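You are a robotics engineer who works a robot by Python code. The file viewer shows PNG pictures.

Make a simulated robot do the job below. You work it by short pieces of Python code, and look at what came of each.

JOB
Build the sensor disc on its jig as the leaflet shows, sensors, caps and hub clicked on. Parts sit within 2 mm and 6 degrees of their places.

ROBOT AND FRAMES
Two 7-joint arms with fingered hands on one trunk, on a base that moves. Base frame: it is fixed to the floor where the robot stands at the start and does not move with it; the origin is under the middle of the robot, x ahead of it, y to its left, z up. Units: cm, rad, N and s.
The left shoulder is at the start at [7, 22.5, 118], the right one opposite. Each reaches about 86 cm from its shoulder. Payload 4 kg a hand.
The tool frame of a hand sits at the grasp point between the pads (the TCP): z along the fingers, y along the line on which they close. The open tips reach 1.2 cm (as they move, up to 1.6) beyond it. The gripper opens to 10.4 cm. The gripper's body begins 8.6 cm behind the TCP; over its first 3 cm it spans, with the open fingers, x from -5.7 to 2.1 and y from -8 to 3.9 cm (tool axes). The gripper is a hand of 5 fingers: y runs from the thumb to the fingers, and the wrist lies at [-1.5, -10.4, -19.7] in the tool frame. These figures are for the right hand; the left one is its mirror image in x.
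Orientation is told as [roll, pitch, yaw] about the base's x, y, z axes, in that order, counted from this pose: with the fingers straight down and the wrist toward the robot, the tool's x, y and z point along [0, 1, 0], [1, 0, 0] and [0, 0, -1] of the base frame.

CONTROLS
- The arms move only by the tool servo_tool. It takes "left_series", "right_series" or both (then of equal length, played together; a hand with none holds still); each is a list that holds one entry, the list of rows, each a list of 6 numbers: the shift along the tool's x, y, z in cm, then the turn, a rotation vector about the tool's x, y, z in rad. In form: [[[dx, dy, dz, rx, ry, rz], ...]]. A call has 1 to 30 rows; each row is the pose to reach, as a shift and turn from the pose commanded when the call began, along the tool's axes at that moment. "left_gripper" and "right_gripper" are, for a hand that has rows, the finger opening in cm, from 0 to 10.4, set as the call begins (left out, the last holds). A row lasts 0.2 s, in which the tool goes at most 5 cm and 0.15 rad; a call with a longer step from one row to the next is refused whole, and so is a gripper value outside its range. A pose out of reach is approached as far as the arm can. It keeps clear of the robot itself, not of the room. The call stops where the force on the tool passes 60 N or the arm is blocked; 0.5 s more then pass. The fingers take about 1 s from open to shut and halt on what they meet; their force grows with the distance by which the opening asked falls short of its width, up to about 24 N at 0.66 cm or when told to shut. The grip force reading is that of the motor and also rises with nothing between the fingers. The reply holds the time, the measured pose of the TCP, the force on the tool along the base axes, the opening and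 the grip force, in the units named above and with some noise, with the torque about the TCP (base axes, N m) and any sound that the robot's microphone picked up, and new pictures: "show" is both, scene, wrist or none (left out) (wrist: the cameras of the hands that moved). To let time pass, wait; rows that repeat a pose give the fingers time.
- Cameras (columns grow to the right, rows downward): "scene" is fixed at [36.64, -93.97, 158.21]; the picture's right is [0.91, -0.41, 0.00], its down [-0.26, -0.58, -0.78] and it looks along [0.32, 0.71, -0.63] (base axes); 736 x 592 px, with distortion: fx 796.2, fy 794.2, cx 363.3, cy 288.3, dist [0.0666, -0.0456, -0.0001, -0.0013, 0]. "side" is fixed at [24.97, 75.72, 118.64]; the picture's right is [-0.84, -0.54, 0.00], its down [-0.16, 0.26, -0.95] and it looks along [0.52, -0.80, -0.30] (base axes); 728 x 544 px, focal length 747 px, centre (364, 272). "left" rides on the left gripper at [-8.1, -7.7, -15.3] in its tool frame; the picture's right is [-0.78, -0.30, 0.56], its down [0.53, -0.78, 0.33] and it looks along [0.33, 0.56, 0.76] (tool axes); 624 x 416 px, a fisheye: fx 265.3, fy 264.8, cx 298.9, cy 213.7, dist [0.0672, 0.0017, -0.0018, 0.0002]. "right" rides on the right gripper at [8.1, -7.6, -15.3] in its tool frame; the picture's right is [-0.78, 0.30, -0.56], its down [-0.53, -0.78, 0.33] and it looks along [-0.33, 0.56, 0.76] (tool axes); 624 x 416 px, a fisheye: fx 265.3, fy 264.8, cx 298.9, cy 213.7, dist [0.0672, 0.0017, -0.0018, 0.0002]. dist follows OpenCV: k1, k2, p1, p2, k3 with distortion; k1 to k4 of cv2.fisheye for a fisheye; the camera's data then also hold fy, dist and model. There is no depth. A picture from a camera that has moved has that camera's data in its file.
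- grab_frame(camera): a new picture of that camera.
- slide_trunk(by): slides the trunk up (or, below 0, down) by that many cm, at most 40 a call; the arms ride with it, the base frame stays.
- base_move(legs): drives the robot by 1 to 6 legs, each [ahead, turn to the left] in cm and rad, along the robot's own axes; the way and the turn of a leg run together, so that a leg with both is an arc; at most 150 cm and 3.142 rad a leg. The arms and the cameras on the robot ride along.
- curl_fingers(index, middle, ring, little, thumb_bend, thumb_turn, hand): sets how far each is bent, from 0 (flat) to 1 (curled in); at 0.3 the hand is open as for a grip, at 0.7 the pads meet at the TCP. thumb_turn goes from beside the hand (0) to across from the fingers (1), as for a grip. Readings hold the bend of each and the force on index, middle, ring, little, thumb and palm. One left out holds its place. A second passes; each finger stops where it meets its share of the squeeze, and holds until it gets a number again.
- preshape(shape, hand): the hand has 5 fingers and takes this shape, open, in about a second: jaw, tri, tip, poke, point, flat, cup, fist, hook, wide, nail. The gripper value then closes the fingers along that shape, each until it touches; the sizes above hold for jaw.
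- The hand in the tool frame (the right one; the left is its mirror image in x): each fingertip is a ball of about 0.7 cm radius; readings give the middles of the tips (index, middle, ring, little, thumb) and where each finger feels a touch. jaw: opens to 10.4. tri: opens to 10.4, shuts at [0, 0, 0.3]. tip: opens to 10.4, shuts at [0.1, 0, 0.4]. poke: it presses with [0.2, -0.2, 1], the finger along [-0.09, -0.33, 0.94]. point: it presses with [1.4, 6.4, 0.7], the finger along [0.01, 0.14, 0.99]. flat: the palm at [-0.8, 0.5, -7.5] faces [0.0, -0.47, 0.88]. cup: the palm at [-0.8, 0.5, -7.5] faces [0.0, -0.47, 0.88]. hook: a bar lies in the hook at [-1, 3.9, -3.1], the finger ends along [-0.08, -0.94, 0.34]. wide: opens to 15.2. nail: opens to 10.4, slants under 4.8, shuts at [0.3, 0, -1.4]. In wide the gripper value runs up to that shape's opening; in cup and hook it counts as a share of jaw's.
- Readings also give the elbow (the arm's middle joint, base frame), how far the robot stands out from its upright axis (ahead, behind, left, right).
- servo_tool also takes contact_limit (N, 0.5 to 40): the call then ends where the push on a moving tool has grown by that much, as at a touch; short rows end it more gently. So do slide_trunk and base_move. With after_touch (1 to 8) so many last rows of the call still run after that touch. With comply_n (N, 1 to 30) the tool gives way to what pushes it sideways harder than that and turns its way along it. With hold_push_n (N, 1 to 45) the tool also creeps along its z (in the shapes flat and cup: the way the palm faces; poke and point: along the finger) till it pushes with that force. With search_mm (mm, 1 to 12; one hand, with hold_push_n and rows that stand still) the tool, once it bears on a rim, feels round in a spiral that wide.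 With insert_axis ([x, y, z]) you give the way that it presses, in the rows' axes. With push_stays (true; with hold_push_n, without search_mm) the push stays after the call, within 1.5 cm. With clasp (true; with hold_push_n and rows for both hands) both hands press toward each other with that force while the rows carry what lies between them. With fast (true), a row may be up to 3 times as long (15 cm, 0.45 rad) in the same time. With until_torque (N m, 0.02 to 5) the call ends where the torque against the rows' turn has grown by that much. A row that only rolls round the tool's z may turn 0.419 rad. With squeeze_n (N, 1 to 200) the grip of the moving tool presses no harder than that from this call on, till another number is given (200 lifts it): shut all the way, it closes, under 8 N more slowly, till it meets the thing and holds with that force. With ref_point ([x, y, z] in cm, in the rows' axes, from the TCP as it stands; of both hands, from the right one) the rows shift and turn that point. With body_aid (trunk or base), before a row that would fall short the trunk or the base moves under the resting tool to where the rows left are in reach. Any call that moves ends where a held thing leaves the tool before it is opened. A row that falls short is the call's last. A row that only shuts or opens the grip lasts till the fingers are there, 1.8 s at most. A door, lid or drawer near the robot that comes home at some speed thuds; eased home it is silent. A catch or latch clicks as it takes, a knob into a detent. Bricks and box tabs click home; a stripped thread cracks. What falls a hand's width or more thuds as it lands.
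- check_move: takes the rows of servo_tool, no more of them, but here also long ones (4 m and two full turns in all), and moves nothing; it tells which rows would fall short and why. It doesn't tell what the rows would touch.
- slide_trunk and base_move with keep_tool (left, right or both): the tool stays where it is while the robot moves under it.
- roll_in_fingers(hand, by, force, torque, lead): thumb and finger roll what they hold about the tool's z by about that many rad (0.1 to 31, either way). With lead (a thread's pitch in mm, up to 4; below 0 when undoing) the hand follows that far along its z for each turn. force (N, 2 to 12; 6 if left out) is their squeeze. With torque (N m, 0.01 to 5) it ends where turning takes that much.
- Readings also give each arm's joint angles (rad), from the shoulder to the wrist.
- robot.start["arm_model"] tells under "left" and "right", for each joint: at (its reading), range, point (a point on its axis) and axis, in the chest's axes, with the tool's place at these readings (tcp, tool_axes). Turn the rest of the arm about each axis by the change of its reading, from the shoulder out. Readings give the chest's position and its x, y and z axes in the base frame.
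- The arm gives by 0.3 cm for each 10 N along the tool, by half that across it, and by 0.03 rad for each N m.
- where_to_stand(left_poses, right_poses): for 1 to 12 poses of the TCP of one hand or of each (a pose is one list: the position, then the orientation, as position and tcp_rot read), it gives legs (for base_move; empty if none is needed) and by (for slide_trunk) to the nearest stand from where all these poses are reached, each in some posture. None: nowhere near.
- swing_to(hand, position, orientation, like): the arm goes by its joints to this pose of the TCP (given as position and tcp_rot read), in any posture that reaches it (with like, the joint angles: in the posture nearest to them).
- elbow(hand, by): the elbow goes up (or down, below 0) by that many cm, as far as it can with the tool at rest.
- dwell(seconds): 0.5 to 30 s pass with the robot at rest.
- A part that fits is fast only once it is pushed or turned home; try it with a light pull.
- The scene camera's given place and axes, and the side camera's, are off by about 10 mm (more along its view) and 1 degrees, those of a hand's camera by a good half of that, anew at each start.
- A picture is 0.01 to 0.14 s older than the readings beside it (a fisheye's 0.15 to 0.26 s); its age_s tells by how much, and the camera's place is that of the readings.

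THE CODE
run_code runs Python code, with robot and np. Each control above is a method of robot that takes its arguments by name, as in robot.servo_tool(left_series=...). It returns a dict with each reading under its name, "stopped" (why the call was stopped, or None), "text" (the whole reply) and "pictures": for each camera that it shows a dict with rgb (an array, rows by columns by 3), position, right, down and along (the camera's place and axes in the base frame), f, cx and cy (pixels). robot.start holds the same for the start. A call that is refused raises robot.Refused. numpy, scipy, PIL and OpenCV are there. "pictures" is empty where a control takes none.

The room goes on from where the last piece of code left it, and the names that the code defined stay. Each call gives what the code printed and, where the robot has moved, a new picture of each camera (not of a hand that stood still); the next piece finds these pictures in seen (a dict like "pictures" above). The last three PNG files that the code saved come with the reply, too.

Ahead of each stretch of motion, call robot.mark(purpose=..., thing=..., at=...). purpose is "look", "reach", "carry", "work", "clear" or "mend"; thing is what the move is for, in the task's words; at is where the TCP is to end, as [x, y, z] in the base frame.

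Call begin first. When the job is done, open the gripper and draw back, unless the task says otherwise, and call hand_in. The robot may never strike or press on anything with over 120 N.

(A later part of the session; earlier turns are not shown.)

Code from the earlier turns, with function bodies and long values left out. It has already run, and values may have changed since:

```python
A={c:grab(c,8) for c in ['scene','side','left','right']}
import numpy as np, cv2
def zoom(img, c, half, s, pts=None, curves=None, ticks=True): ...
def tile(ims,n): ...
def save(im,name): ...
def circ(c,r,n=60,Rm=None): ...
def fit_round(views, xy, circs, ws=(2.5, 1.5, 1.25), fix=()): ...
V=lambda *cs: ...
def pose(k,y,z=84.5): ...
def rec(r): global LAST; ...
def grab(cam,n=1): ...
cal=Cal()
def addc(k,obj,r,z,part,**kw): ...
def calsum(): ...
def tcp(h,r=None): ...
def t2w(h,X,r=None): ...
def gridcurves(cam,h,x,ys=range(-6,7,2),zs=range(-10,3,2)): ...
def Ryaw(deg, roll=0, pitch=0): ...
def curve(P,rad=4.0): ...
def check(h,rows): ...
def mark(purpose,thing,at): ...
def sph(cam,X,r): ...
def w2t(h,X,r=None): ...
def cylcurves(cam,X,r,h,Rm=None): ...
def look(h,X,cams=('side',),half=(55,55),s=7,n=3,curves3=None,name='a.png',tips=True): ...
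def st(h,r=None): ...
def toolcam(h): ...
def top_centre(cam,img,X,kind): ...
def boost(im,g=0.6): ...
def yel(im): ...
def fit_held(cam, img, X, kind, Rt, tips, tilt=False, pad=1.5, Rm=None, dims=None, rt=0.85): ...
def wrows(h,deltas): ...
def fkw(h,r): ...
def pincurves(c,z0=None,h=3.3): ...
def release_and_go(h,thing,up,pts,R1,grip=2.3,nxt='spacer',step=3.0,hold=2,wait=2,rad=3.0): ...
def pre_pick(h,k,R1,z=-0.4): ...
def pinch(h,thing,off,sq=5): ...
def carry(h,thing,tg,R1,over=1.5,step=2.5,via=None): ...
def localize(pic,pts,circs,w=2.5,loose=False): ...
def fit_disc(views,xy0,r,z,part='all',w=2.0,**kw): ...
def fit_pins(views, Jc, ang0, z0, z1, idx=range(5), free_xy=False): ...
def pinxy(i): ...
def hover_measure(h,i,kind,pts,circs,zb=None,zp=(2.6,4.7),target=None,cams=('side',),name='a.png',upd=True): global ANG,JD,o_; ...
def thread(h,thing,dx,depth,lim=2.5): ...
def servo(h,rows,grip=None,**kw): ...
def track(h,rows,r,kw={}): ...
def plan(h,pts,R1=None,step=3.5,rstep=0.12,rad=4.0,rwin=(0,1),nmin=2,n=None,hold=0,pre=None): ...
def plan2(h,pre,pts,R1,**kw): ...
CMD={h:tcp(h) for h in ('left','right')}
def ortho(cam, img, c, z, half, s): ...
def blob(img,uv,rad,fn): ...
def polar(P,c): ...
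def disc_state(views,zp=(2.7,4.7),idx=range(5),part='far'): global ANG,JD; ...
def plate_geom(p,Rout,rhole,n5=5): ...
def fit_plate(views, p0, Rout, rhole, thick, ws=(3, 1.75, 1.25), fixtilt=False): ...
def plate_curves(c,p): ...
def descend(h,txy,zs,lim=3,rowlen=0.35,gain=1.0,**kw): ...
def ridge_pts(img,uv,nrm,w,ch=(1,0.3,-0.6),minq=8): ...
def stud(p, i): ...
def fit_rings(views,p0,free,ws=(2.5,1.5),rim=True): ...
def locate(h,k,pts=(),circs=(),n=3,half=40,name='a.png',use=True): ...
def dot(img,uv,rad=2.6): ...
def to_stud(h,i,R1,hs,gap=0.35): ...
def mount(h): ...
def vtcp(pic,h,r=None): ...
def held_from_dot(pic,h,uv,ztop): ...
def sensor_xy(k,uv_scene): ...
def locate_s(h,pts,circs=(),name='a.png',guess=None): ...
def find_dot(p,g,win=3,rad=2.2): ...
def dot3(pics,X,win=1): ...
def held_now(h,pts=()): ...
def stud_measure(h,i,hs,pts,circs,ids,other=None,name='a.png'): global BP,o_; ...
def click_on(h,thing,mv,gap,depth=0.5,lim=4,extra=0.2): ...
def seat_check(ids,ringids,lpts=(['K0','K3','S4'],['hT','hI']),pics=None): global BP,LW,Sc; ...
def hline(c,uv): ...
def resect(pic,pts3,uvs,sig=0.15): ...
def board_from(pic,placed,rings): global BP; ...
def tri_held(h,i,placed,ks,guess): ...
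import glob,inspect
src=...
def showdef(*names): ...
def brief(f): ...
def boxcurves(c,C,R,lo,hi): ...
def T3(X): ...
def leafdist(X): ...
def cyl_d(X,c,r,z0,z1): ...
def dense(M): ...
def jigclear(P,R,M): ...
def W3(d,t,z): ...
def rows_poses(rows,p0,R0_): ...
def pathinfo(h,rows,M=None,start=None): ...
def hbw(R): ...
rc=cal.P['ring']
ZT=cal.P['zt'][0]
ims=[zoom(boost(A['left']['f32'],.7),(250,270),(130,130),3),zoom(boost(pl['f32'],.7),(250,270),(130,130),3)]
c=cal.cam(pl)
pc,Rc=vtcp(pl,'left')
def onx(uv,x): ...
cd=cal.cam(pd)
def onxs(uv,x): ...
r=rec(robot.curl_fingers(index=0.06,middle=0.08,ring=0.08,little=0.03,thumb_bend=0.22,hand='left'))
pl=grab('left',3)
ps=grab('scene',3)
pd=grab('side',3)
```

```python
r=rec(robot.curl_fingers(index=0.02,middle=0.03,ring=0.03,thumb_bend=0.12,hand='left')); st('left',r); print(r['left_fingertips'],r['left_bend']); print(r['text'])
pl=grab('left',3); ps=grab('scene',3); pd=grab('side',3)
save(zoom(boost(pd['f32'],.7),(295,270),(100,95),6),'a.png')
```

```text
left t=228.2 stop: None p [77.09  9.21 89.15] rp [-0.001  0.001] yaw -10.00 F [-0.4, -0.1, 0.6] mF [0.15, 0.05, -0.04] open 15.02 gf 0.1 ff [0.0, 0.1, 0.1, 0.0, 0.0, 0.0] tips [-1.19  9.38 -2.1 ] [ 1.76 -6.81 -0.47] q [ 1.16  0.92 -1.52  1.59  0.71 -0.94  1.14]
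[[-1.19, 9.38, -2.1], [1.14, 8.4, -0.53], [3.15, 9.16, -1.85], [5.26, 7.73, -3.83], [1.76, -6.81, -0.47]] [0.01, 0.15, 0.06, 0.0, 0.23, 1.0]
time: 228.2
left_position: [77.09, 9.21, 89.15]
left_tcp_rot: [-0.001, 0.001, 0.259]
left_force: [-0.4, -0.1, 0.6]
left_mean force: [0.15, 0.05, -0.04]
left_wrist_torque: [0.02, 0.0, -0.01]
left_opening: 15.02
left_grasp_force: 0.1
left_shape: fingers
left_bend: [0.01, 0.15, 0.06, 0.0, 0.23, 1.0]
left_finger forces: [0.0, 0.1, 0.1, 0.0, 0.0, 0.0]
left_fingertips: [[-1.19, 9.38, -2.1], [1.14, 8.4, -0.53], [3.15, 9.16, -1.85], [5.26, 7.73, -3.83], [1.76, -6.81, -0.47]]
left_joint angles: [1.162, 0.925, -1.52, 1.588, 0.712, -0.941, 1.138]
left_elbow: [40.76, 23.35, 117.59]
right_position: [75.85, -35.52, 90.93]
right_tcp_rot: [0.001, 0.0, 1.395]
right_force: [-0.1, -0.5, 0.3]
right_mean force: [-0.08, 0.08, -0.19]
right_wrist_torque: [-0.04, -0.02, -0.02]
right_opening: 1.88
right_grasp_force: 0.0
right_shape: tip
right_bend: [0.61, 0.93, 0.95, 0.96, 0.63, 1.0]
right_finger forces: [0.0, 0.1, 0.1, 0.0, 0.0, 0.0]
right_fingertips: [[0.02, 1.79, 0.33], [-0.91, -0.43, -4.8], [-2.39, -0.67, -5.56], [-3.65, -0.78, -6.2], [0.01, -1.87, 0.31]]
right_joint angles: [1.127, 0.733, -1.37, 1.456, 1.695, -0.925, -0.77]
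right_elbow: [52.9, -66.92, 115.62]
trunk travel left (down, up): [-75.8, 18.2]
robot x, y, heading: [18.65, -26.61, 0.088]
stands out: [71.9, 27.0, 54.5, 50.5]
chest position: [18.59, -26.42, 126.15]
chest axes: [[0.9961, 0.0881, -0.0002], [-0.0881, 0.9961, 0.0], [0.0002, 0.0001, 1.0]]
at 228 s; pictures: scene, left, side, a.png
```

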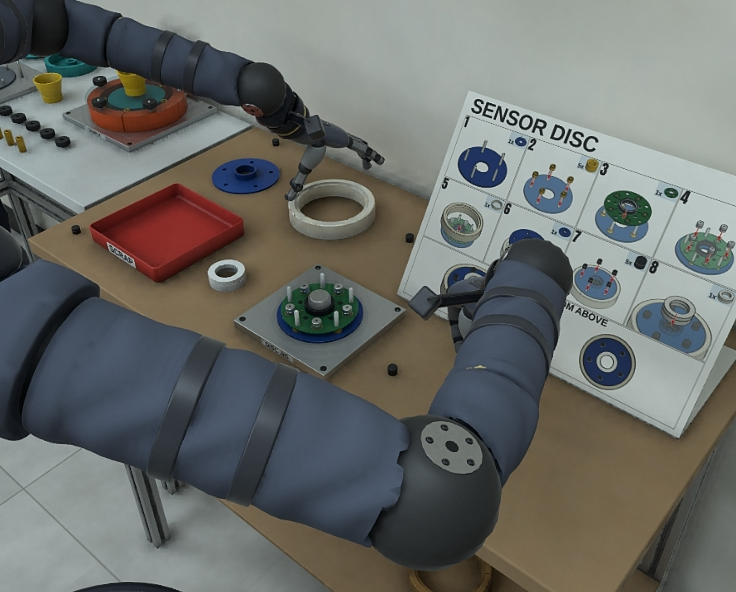

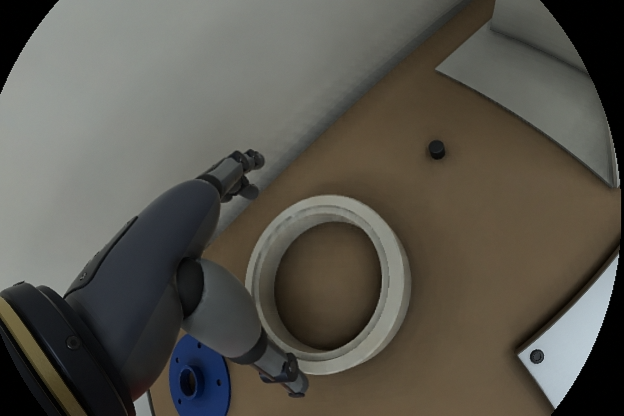

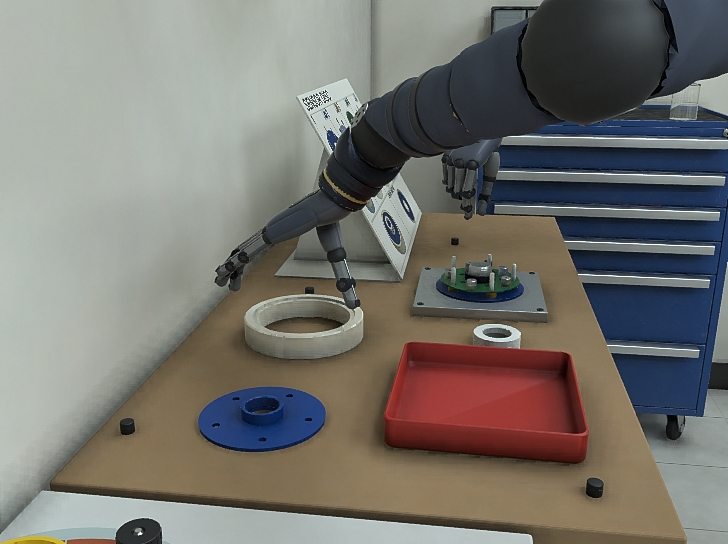

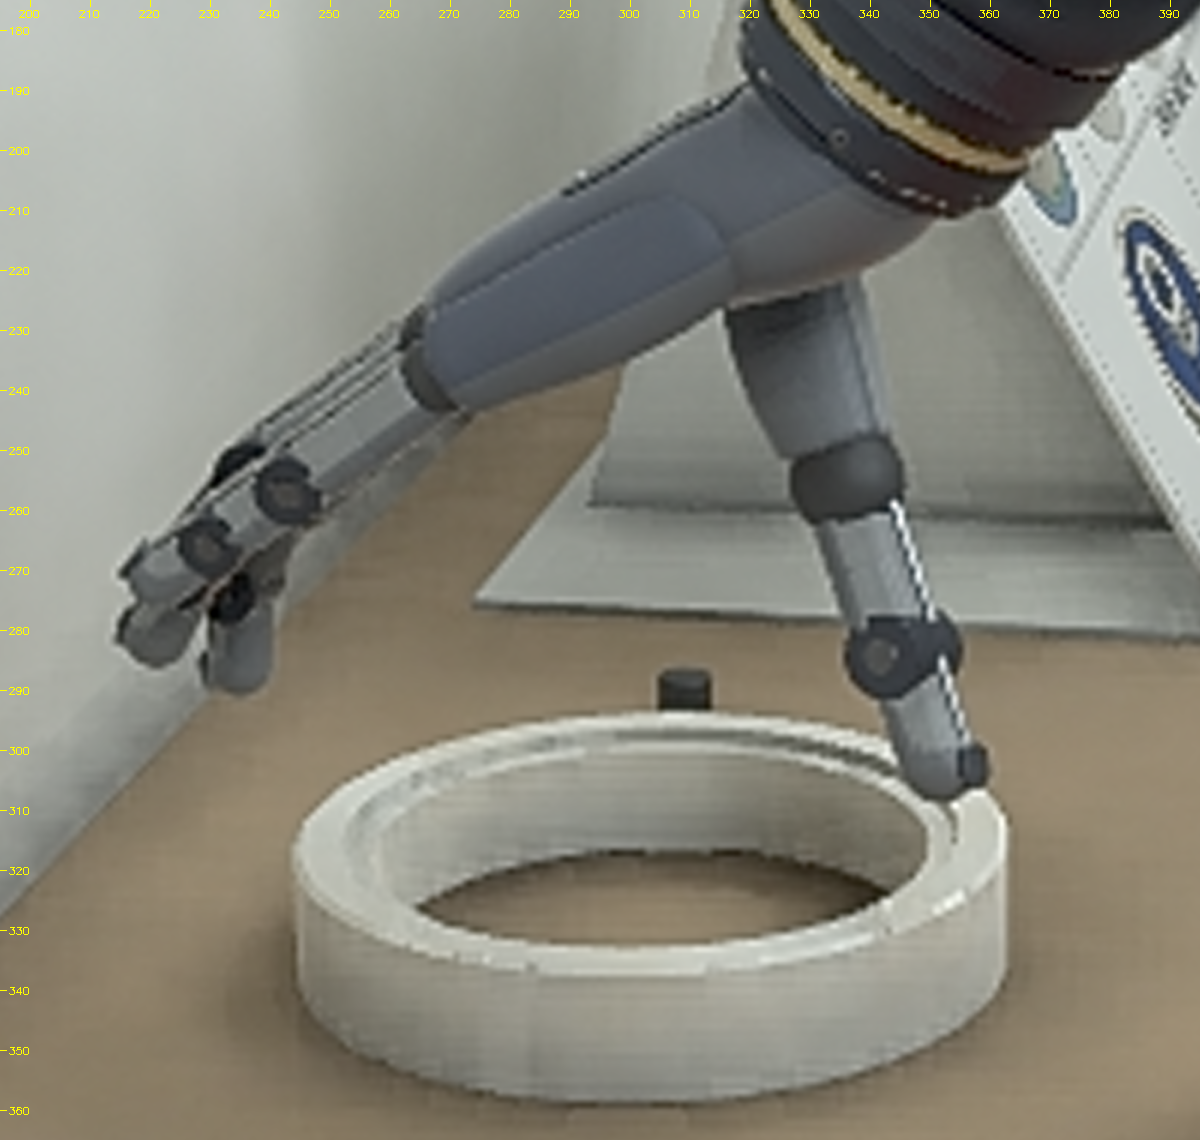

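```python
r=rec(robot.curl_fingers(middle=0.0,thumb_bend=0.0,hand='left')); st('left',r); print(r['left_fingertips'],r['left_bend'])
pl=grab('left',3); ps=grab('scene',3); pd=grab('side',3)
save(zoom(boost(pd['f32'],.7),(295,270),(100,95),6),'a.png')
v=localize(pl,['K3','C3'],['rT','cF']); c=cal.cam(pl); pc,Rc=vtcp(pl,'left'); print('vis-read',pc-tcp('left')[0])
import linecache
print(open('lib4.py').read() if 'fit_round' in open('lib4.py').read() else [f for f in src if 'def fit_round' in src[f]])
```

```text
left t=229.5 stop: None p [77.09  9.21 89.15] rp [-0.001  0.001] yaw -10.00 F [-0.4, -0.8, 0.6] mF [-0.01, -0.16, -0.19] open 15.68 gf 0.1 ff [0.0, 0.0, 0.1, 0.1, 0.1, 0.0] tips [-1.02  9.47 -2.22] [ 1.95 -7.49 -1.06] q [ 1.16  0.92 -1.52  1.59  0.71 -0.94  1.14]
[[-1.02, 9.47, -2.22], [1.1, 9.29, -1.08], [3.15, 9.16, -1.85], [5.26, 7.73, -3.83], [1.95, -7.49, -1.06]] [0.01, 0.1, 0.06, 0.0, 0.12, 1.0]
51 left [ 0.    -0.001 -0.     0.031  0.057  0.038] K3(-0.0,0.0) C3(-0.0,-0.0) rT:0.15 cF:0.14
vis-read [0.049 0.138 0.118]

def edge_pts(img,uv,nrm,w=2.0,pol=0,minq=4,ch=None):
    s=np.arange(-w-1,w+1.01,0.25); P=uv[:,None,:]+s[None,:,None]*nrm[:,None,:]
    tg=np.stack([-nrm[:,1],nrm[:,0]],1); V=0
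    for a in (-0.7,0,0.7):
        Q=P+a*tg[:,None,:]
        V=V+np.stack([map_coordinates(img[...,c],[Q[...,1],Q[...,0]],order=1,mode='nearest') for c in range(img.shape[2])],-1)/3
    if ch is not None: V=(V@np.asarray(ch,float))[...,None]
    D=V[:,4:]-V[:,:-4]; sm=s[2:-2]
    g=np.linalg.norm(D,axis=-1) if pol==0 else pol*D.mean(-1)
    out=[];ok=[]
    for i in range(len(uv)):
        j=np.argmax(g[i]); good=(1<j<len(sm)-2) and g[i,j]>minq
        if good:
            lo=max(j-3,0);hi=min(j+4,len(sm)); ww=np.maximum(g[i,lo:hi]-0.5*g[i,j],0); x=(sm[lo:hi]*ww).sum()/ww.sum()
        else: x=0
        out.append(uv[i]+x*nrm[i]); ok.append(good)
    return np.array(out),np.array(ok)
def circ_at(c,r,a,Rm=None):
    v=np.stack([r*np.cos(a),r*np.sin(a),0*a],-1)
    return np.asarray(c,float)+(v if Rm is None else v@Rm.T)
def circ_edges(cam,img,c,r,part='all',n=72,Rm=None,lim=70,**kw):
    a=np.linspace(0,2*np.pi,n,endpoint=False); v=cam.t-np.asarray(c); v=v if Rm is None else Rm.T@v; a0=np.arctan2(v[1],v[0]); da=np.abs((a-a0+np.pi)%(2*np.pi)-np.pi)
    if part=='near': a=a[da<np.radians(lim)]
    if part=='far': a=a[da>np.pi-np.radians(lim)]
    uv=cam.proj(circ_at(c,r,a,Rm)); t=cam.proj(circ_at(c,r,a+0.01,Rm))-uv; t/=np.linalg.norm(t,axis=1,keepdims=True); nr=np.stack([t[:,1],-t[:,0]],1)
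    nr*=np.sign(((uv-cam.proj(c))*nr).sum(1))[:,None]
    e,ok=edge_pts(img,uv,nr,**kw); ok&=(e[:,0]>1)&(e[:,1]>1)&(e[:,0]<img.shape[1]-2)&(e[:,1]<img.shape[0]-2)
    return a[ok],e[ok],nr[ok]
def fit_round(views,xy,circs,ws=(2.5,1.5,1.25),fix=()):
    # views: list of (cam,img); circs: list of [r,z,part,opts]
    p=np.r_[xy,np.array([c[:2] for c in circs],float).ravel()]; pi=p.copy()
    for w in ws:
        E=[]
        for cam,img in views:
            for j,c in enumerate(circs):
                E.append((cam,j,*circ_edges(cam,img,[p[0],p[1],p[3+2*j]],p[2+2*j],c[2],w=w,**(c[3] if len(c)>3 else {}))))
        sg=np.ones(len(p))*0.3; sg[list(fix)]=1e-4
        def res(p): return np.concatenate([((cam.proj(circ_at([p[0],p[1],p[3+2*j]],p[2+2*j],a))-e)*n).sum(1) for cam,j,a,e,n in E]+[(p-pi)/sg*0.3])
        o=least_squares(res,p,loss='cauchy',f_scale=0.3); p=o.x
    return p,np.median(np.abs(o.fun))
at 230 s; pictures: scene, left, side, a.png
```

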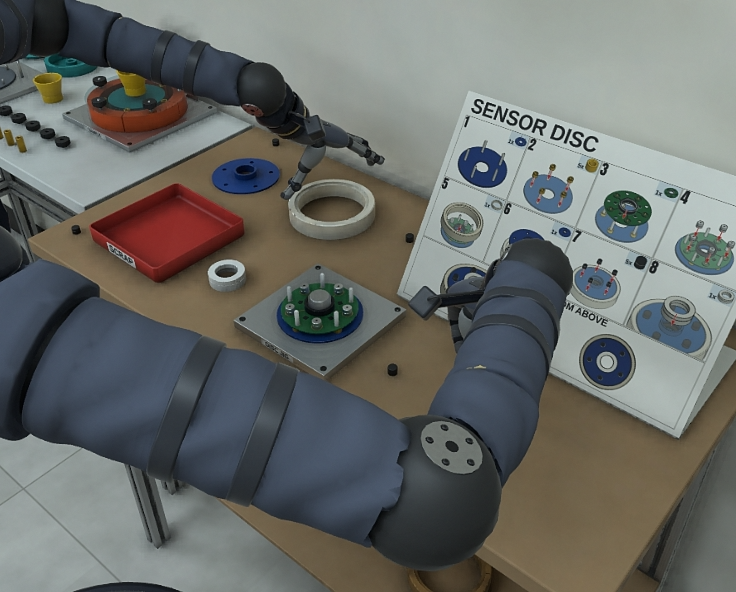

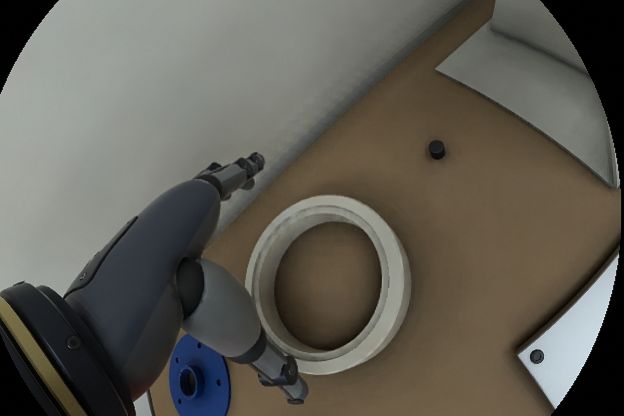

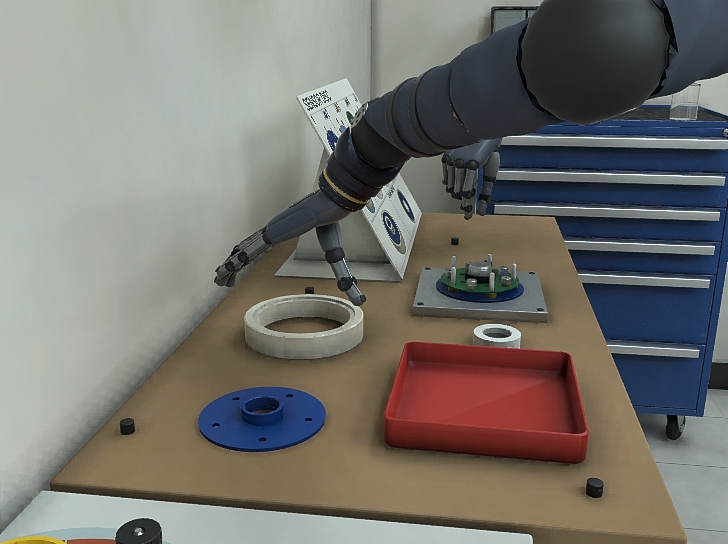

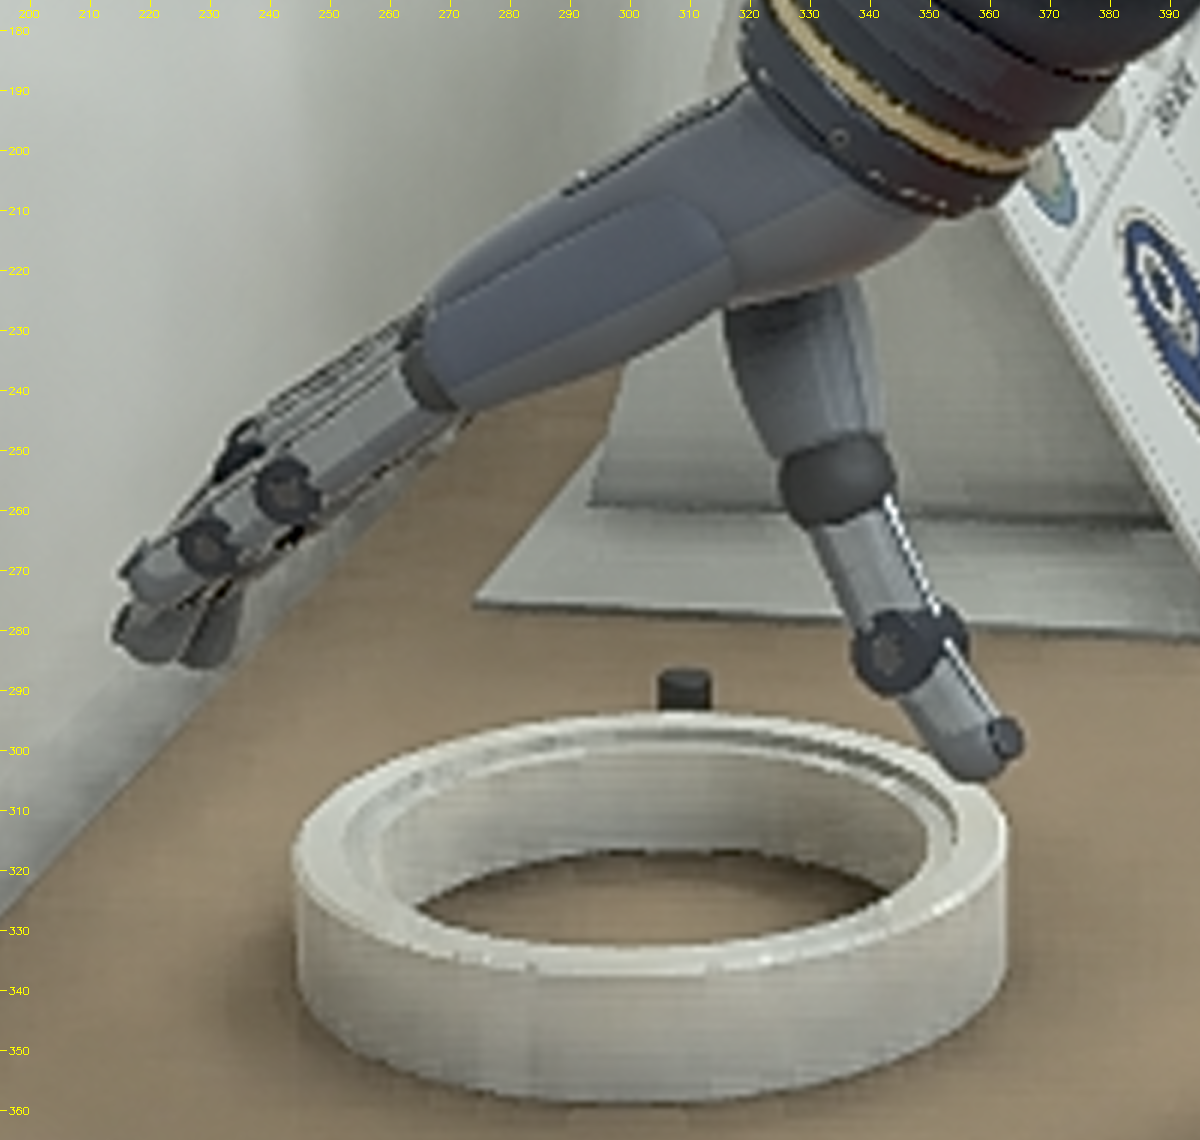

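```python
ZT=cal.P['zt'][0]; cs=cal.cam(ps); cd=cal.cam(pd)
views=[(c,pl['f32']),(cs,ps['f32']),(cd,pd['f32'])]
circs=[[7.04,ZT+2.8,'far',dict(lim=85)],[7.1,ZT+0.0,'near',dict(lim=60)],[5.65,ZT+2.45,'near',dict(lim=60)],[5.65,ZT+0.35,'far',dict(lim=50)],[6.1,ZT+2.8,'far',dict(lim=60)],[5.65,ZT+2.45,'far',dict(lim=60)]]
q,e=fit_round(views,cal.P['ring'],circs); print(q[:2],e); print(q[2:].reshape(-1,2)-[0,ZT])
rc=q[:2]
def rcurves(cc,C,Q=None,spec=((7.1,0),(7.1,2.7),(6.1,2.8),(5.65,2.45),(5.65,.35))):
    Q=np.eye(3) if Q is None else Q
    return [cc.proj(circ(C+Q[:,2]*z,r,90,Q)) for r,z in spec]
spec=[(a,b-ZT) for a,b in q[2:].reshape(-1,2)]
save(tile([zoom(pl['f32'],(328,285),95,5,curves=rcurves(c,np.r_[rc,ZT],spec=spec)),zoom(pd['f32'],(304,326),(68,68),7,curves=rcurves(cd,np.r_[rc,ZT],spec=spec))],2),'a.png')
```

```text
[77.081  9.369] 0.101953911588996
[[6.993 2.826]
 [7.091 0.142]
 [5.539 2.531]
 [5.57  0.299]
 [6.165 2.812]
 [5.535 2.514]]
at 230 s; pictures: a.png
```

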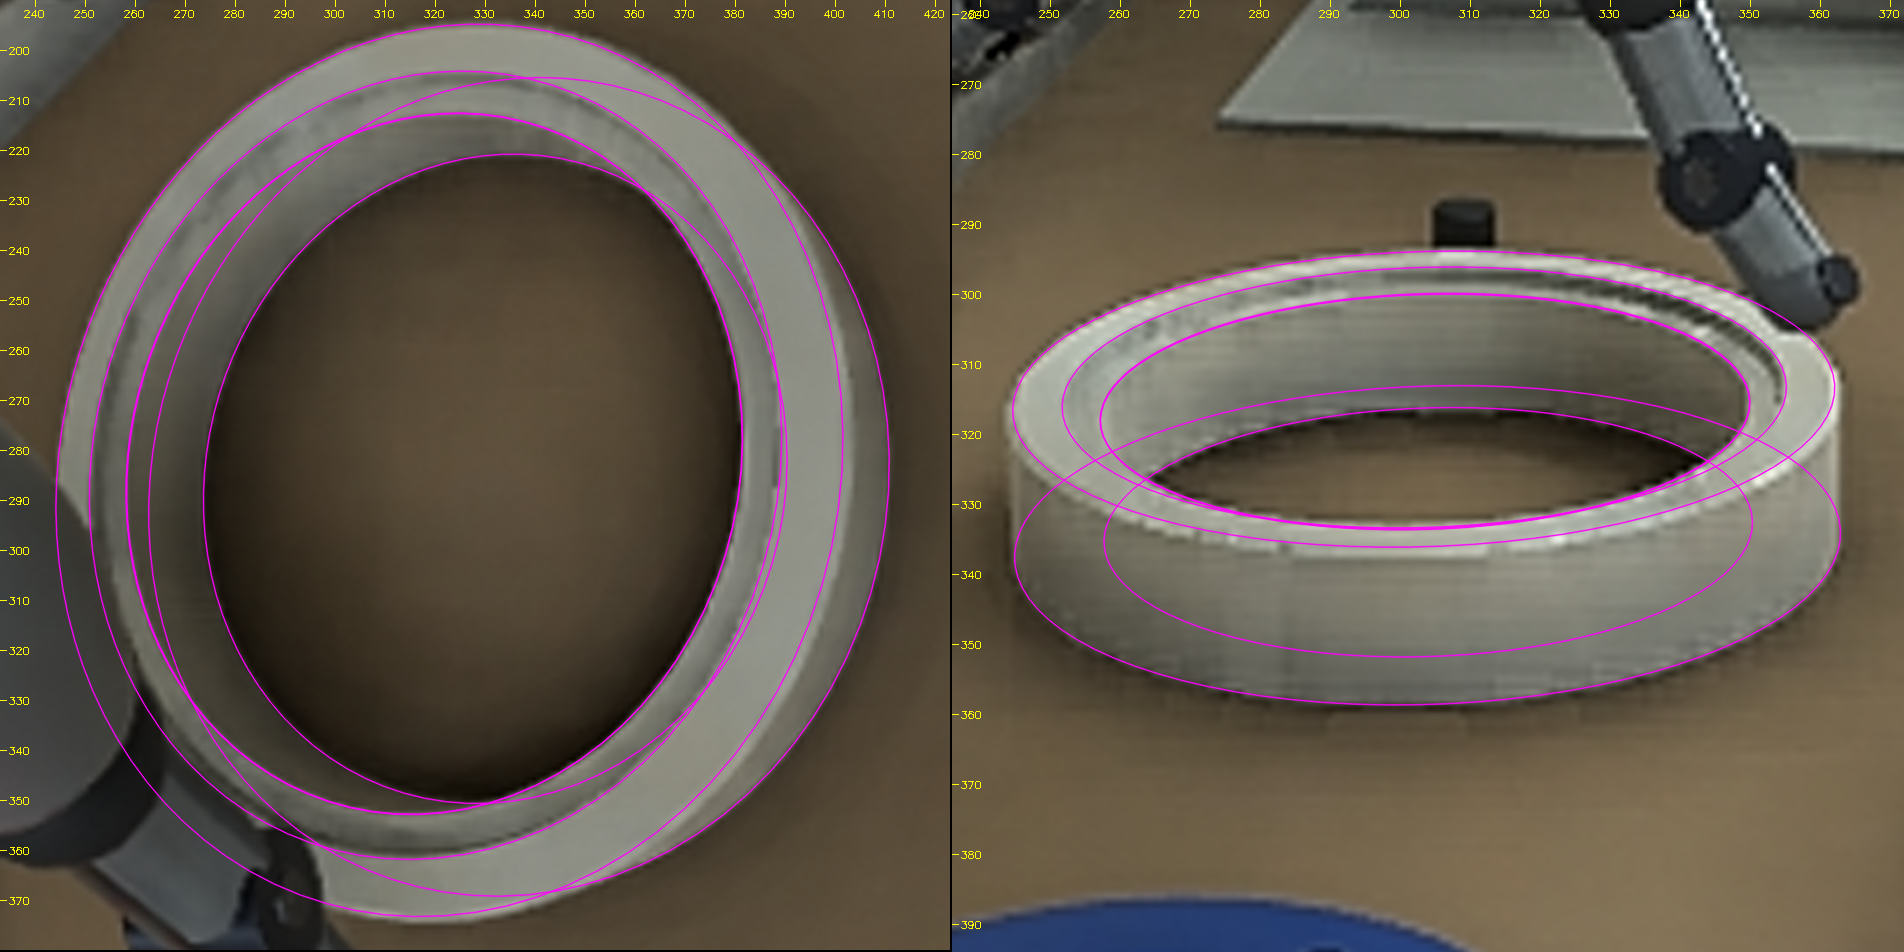

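```python
RG=Ryaw(-10,0,2.5); dv=pc-tcp('left')[0]; eT=np.array([1.45,1.0,-1.25])
Pg=np.r_[rc,ZT+2.7]-RG@eT-dv; p0=tcp('left')[0]; print(Pg,p0)
mark('reach','ring',Pg)
rows=plan('left',[np.r_[Pg[:2],p0[2]-1.6],Pg],RG,step=0.6,rad=1.5,rwin=(0,.6),hold=2); print(len(rows))
r=servo('left',rows,contact_limit=3,squeeze_n=16); print(r['left_fingertips'],r['left_bend'],r['left_shape'])
pl=grab('left',3); pd=grab('side',3); ps=grab('scene',3)
save(zoom(boost(pd['f32'],.7),(295,300),(100,70),7),'a.png'); save(zoom(boost(pl['f32'],.7),(290,270),(150,130),4),'b.png')
```

```text
[76.384  7.559 85.421] [77.09  9.21 89.15]
12
left t=232.1 stop: None p [76.42  7.56 85.43] rp [0.002 0.043] yaw -9.94 F [0.3, 0.1, -0.6] mF [0.1, 0.43, -0.2] open 15.73 gf 0.0 ff [0.1, 0.0, 0.0, 0.0, 0.0, 0.0] tips [-1.02  9.47 -2.22] [ 1.91 -7.57 -0.85] q [ 1.1   0.87 -1.53  1.54  0.69 -0.93  1.16]
   err [0.04 0.   0.01]
[[-1.02, 9.47, -2.22], [1.15, 10.62, -1.96], [3.18, 9.5, -2.05], [5.16, 7.4, -3.38], [1.91, -7.57, -0.85]] [0.02, 0.0, 0.03, 0.04, 0.03, 1.0] fingers
at 232 s; pictures: scene, left, side, a.png, b.png
```

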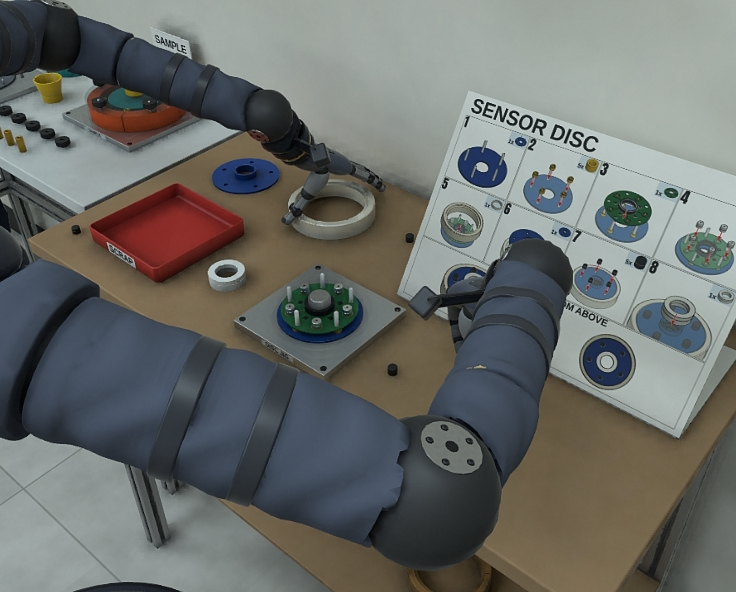

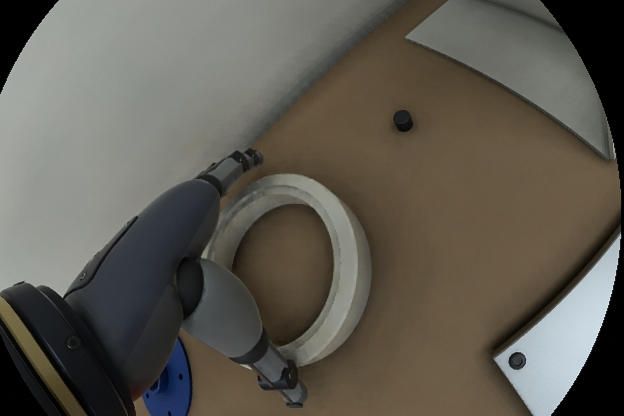

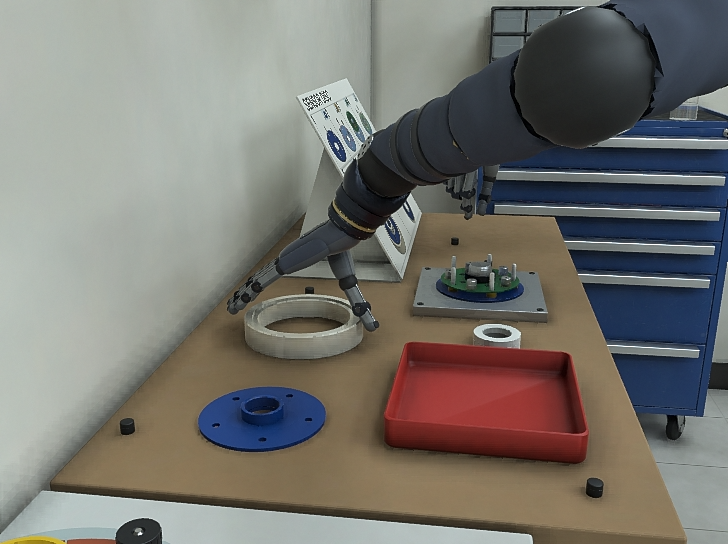

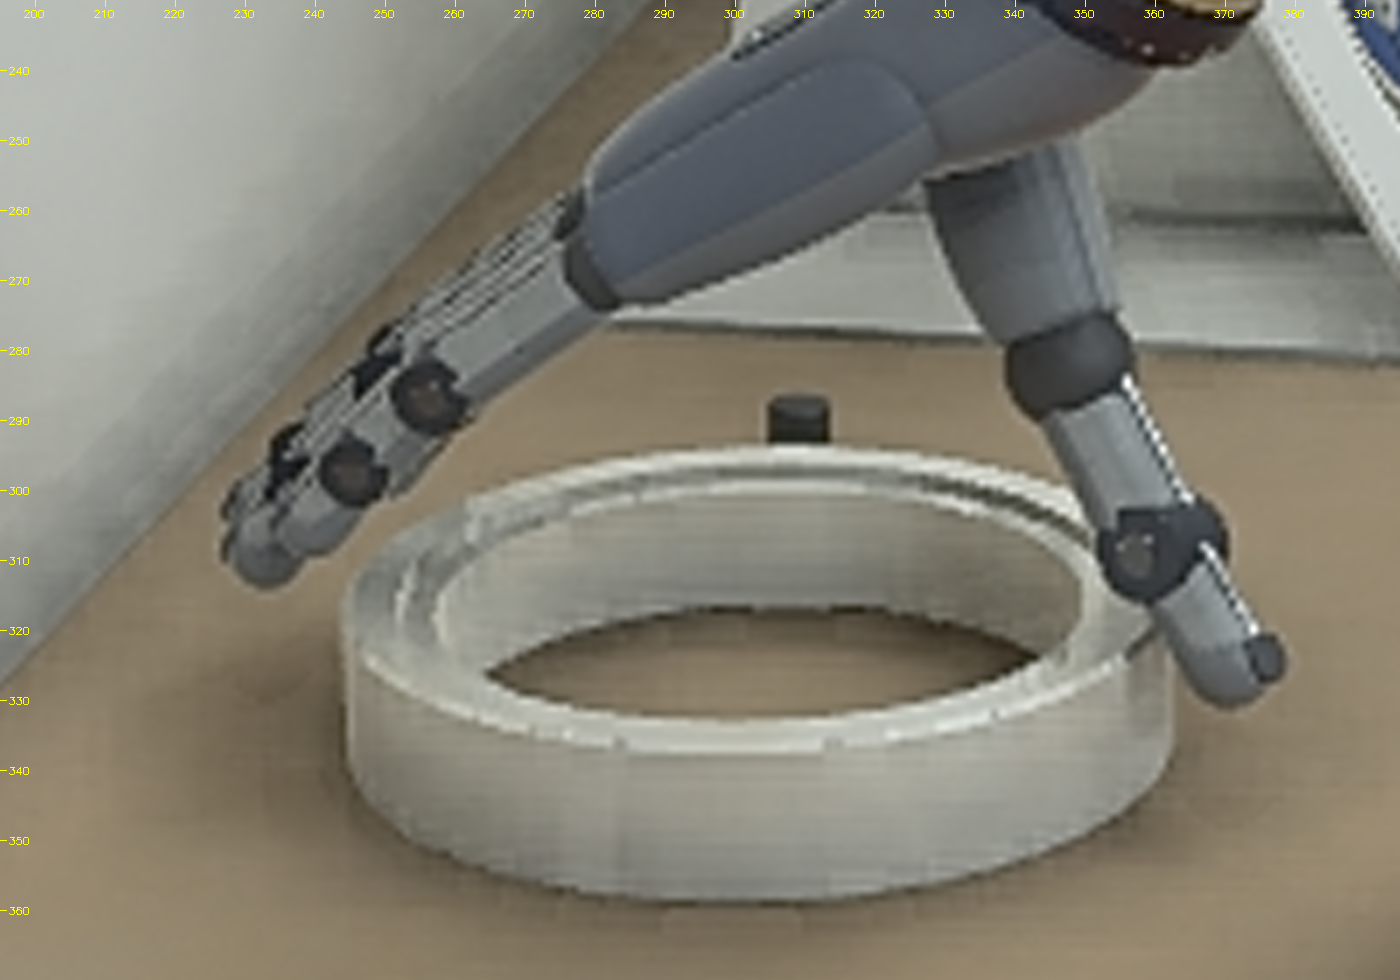

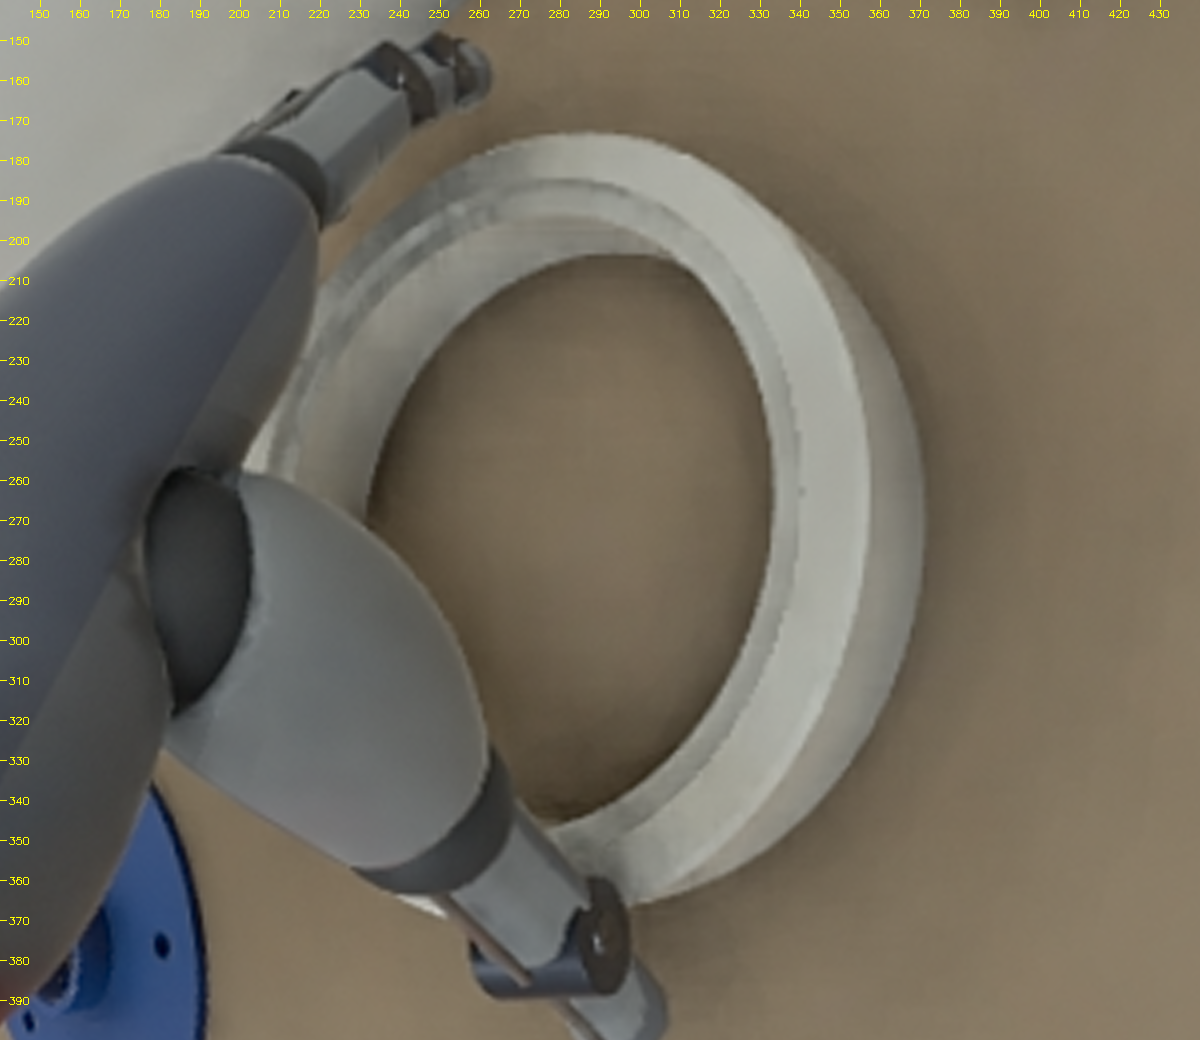

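```python
r=rec(robot.curl_fingers(index=0.25,middle=0.25,ring=0.25,thumb_bend=0.3,hand='left')); st('left',r); print(r['left_fingertips'],r['left_bend'],r['left_shape'])
pl=grab('left',3); pd=grab('side',3); ps=grab('scene',3)
save(zoom(boost(pd['f32'],.7),(295,300),(100,70),7),'a.png'); save(zoom(boost(pl['f32'],.7),(290,270),(150,130),4),'b.png')
```

```text
left t=233.4 stop: None p [76.37  7.64 85.65] rp [0.002 0.048] yaw -9.77 F [-2.3, 0.4, 4.1] mF [-1.85, -0.2, 2.3] open 14.12 gf 14.6 ff [1.9, 5.0, 6.7, 0.0, 14.3, 0.0] tips [-0.85  8.73 -1.36] [ 1.86 -6.61 -0.6 ] q [ 1.11  0.87 -1.53  1.54  0.7  -0.94  1.16]
   >> ['left_touch: [[-0.76, 7.93, -1.67], [1.05, 8.18, -1.59], [2.94, 8.16, -1.59], -, [1.67, -5.79, -0.92]]']
[[-0.85, 8.73, -1.36], [1.16, 9.1, -0.69], [3.04, 8.68, -1.42], [5.16, 7.4, -3.38], [1.86, -6.61, -0.6]] [0.09, 0.1, 0.1, 0.04, 0.07, 1.0] fingers
at 233 s; pictures: scene, left, side, a.png, b.png
```

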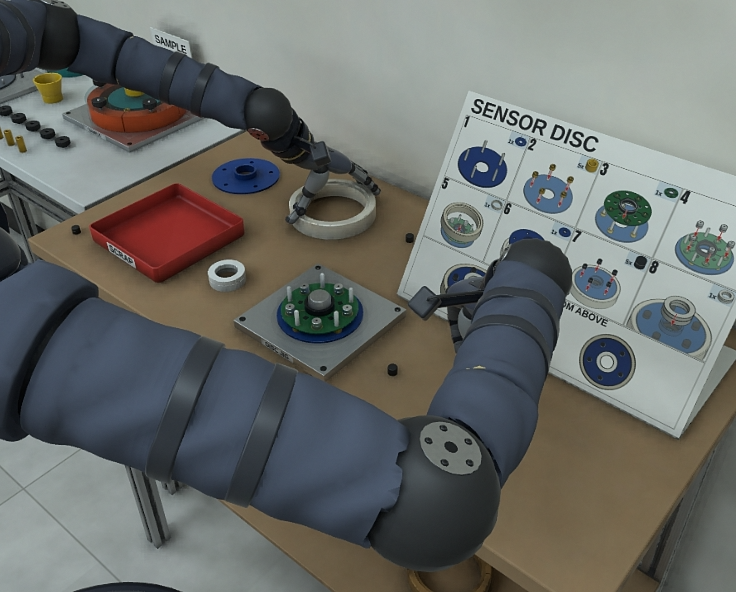

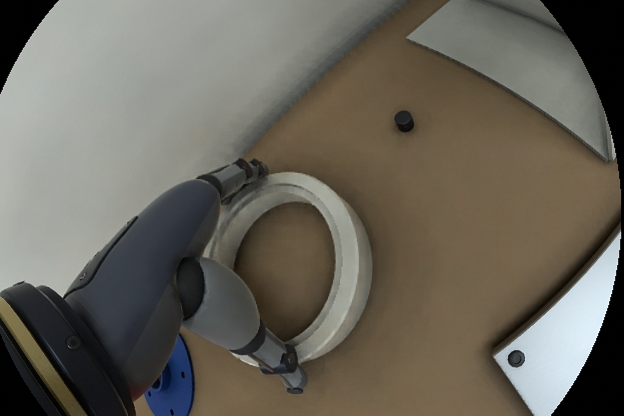

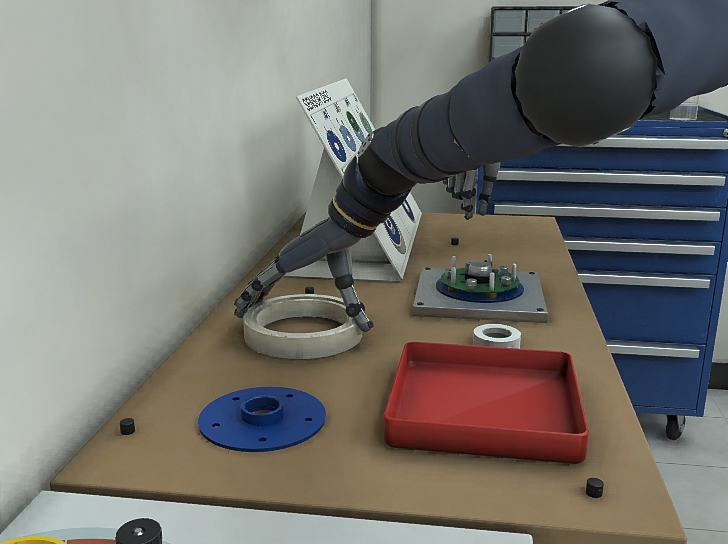

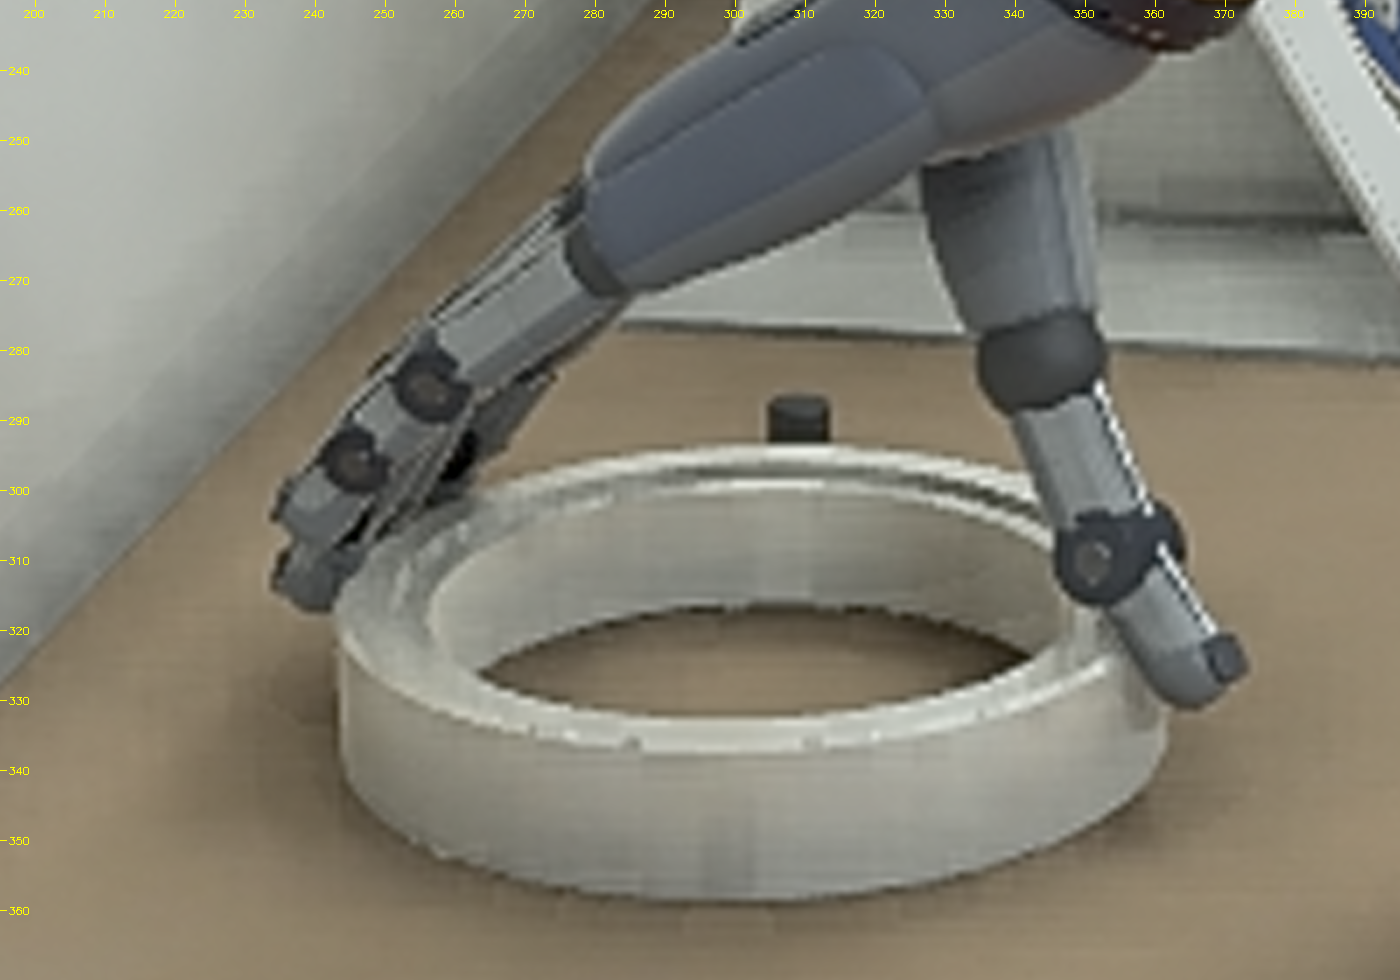

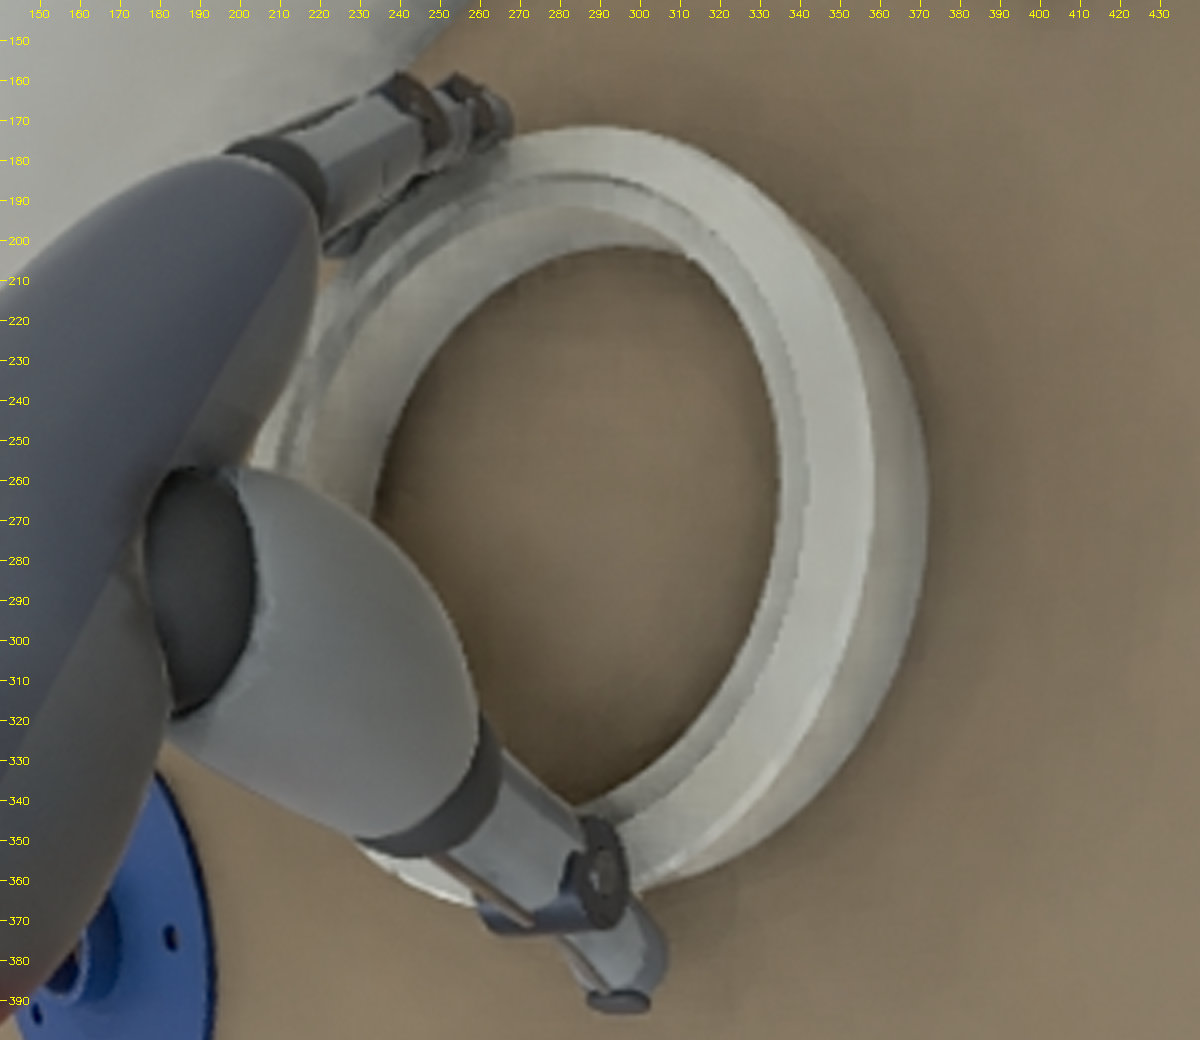

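```python
CMD['left']=(CMD['left'][0],CMD['left'][1]); J=cal.P['J']
mark('carry','ring',np.r_[J,ZT+2.85])
r=servo('left',wrows('left',[[0,0,.3],[0,0,.7],[0,0,1.2],[0,0,1.6],[0,0,1.6],[0,0,1.6]])); print(r['left_fingertips'],r['left_bend'])
pl=grab('left',3); pd=grab('side',3); ps=grab('scene',3)
save(zoom(boost(pd['f32'],.7),(295,300),(100,70),7),'a.png')
```

```text
left t=234.6 stop: None p [76.33  7.63 86.92] rp [0.003 0.044] yaw -9.89 F [0.2, 0.2, -1.7] mF [0.23, 0.26, -2.07] open 13.9 gf 12.1 ff [1.6, 5.1, 6.6, 0.0, 10.9, 0.1] tips [-0.8   8.57 -1.36] [ 1.79 -6.55 -0.45] q [ 1.12  0.88 -1.52  1.57  0.71 -0.96  1.15]
   >> ['left_touch: [[-0.75, 7.9, -1.37], [1.15, 8.41, -1.48], [2.94, 8.15, -1.65], -, [1.7, -5.73, -0.63]]']
   err [-0.05  0.07 -0.1 ]
[[-0.8, 8.57, -1.36], [1.02, 9.15, -0.62], [3.04, 8.68, -1.42], [5.16, 7.4, -3.38], [1.79, -6.55, -0.45]] [0.09, 0.1, 0.1, 0.04, 0.09, 1.0]
at 235 s; pictures: scene, left, side, a.png
```

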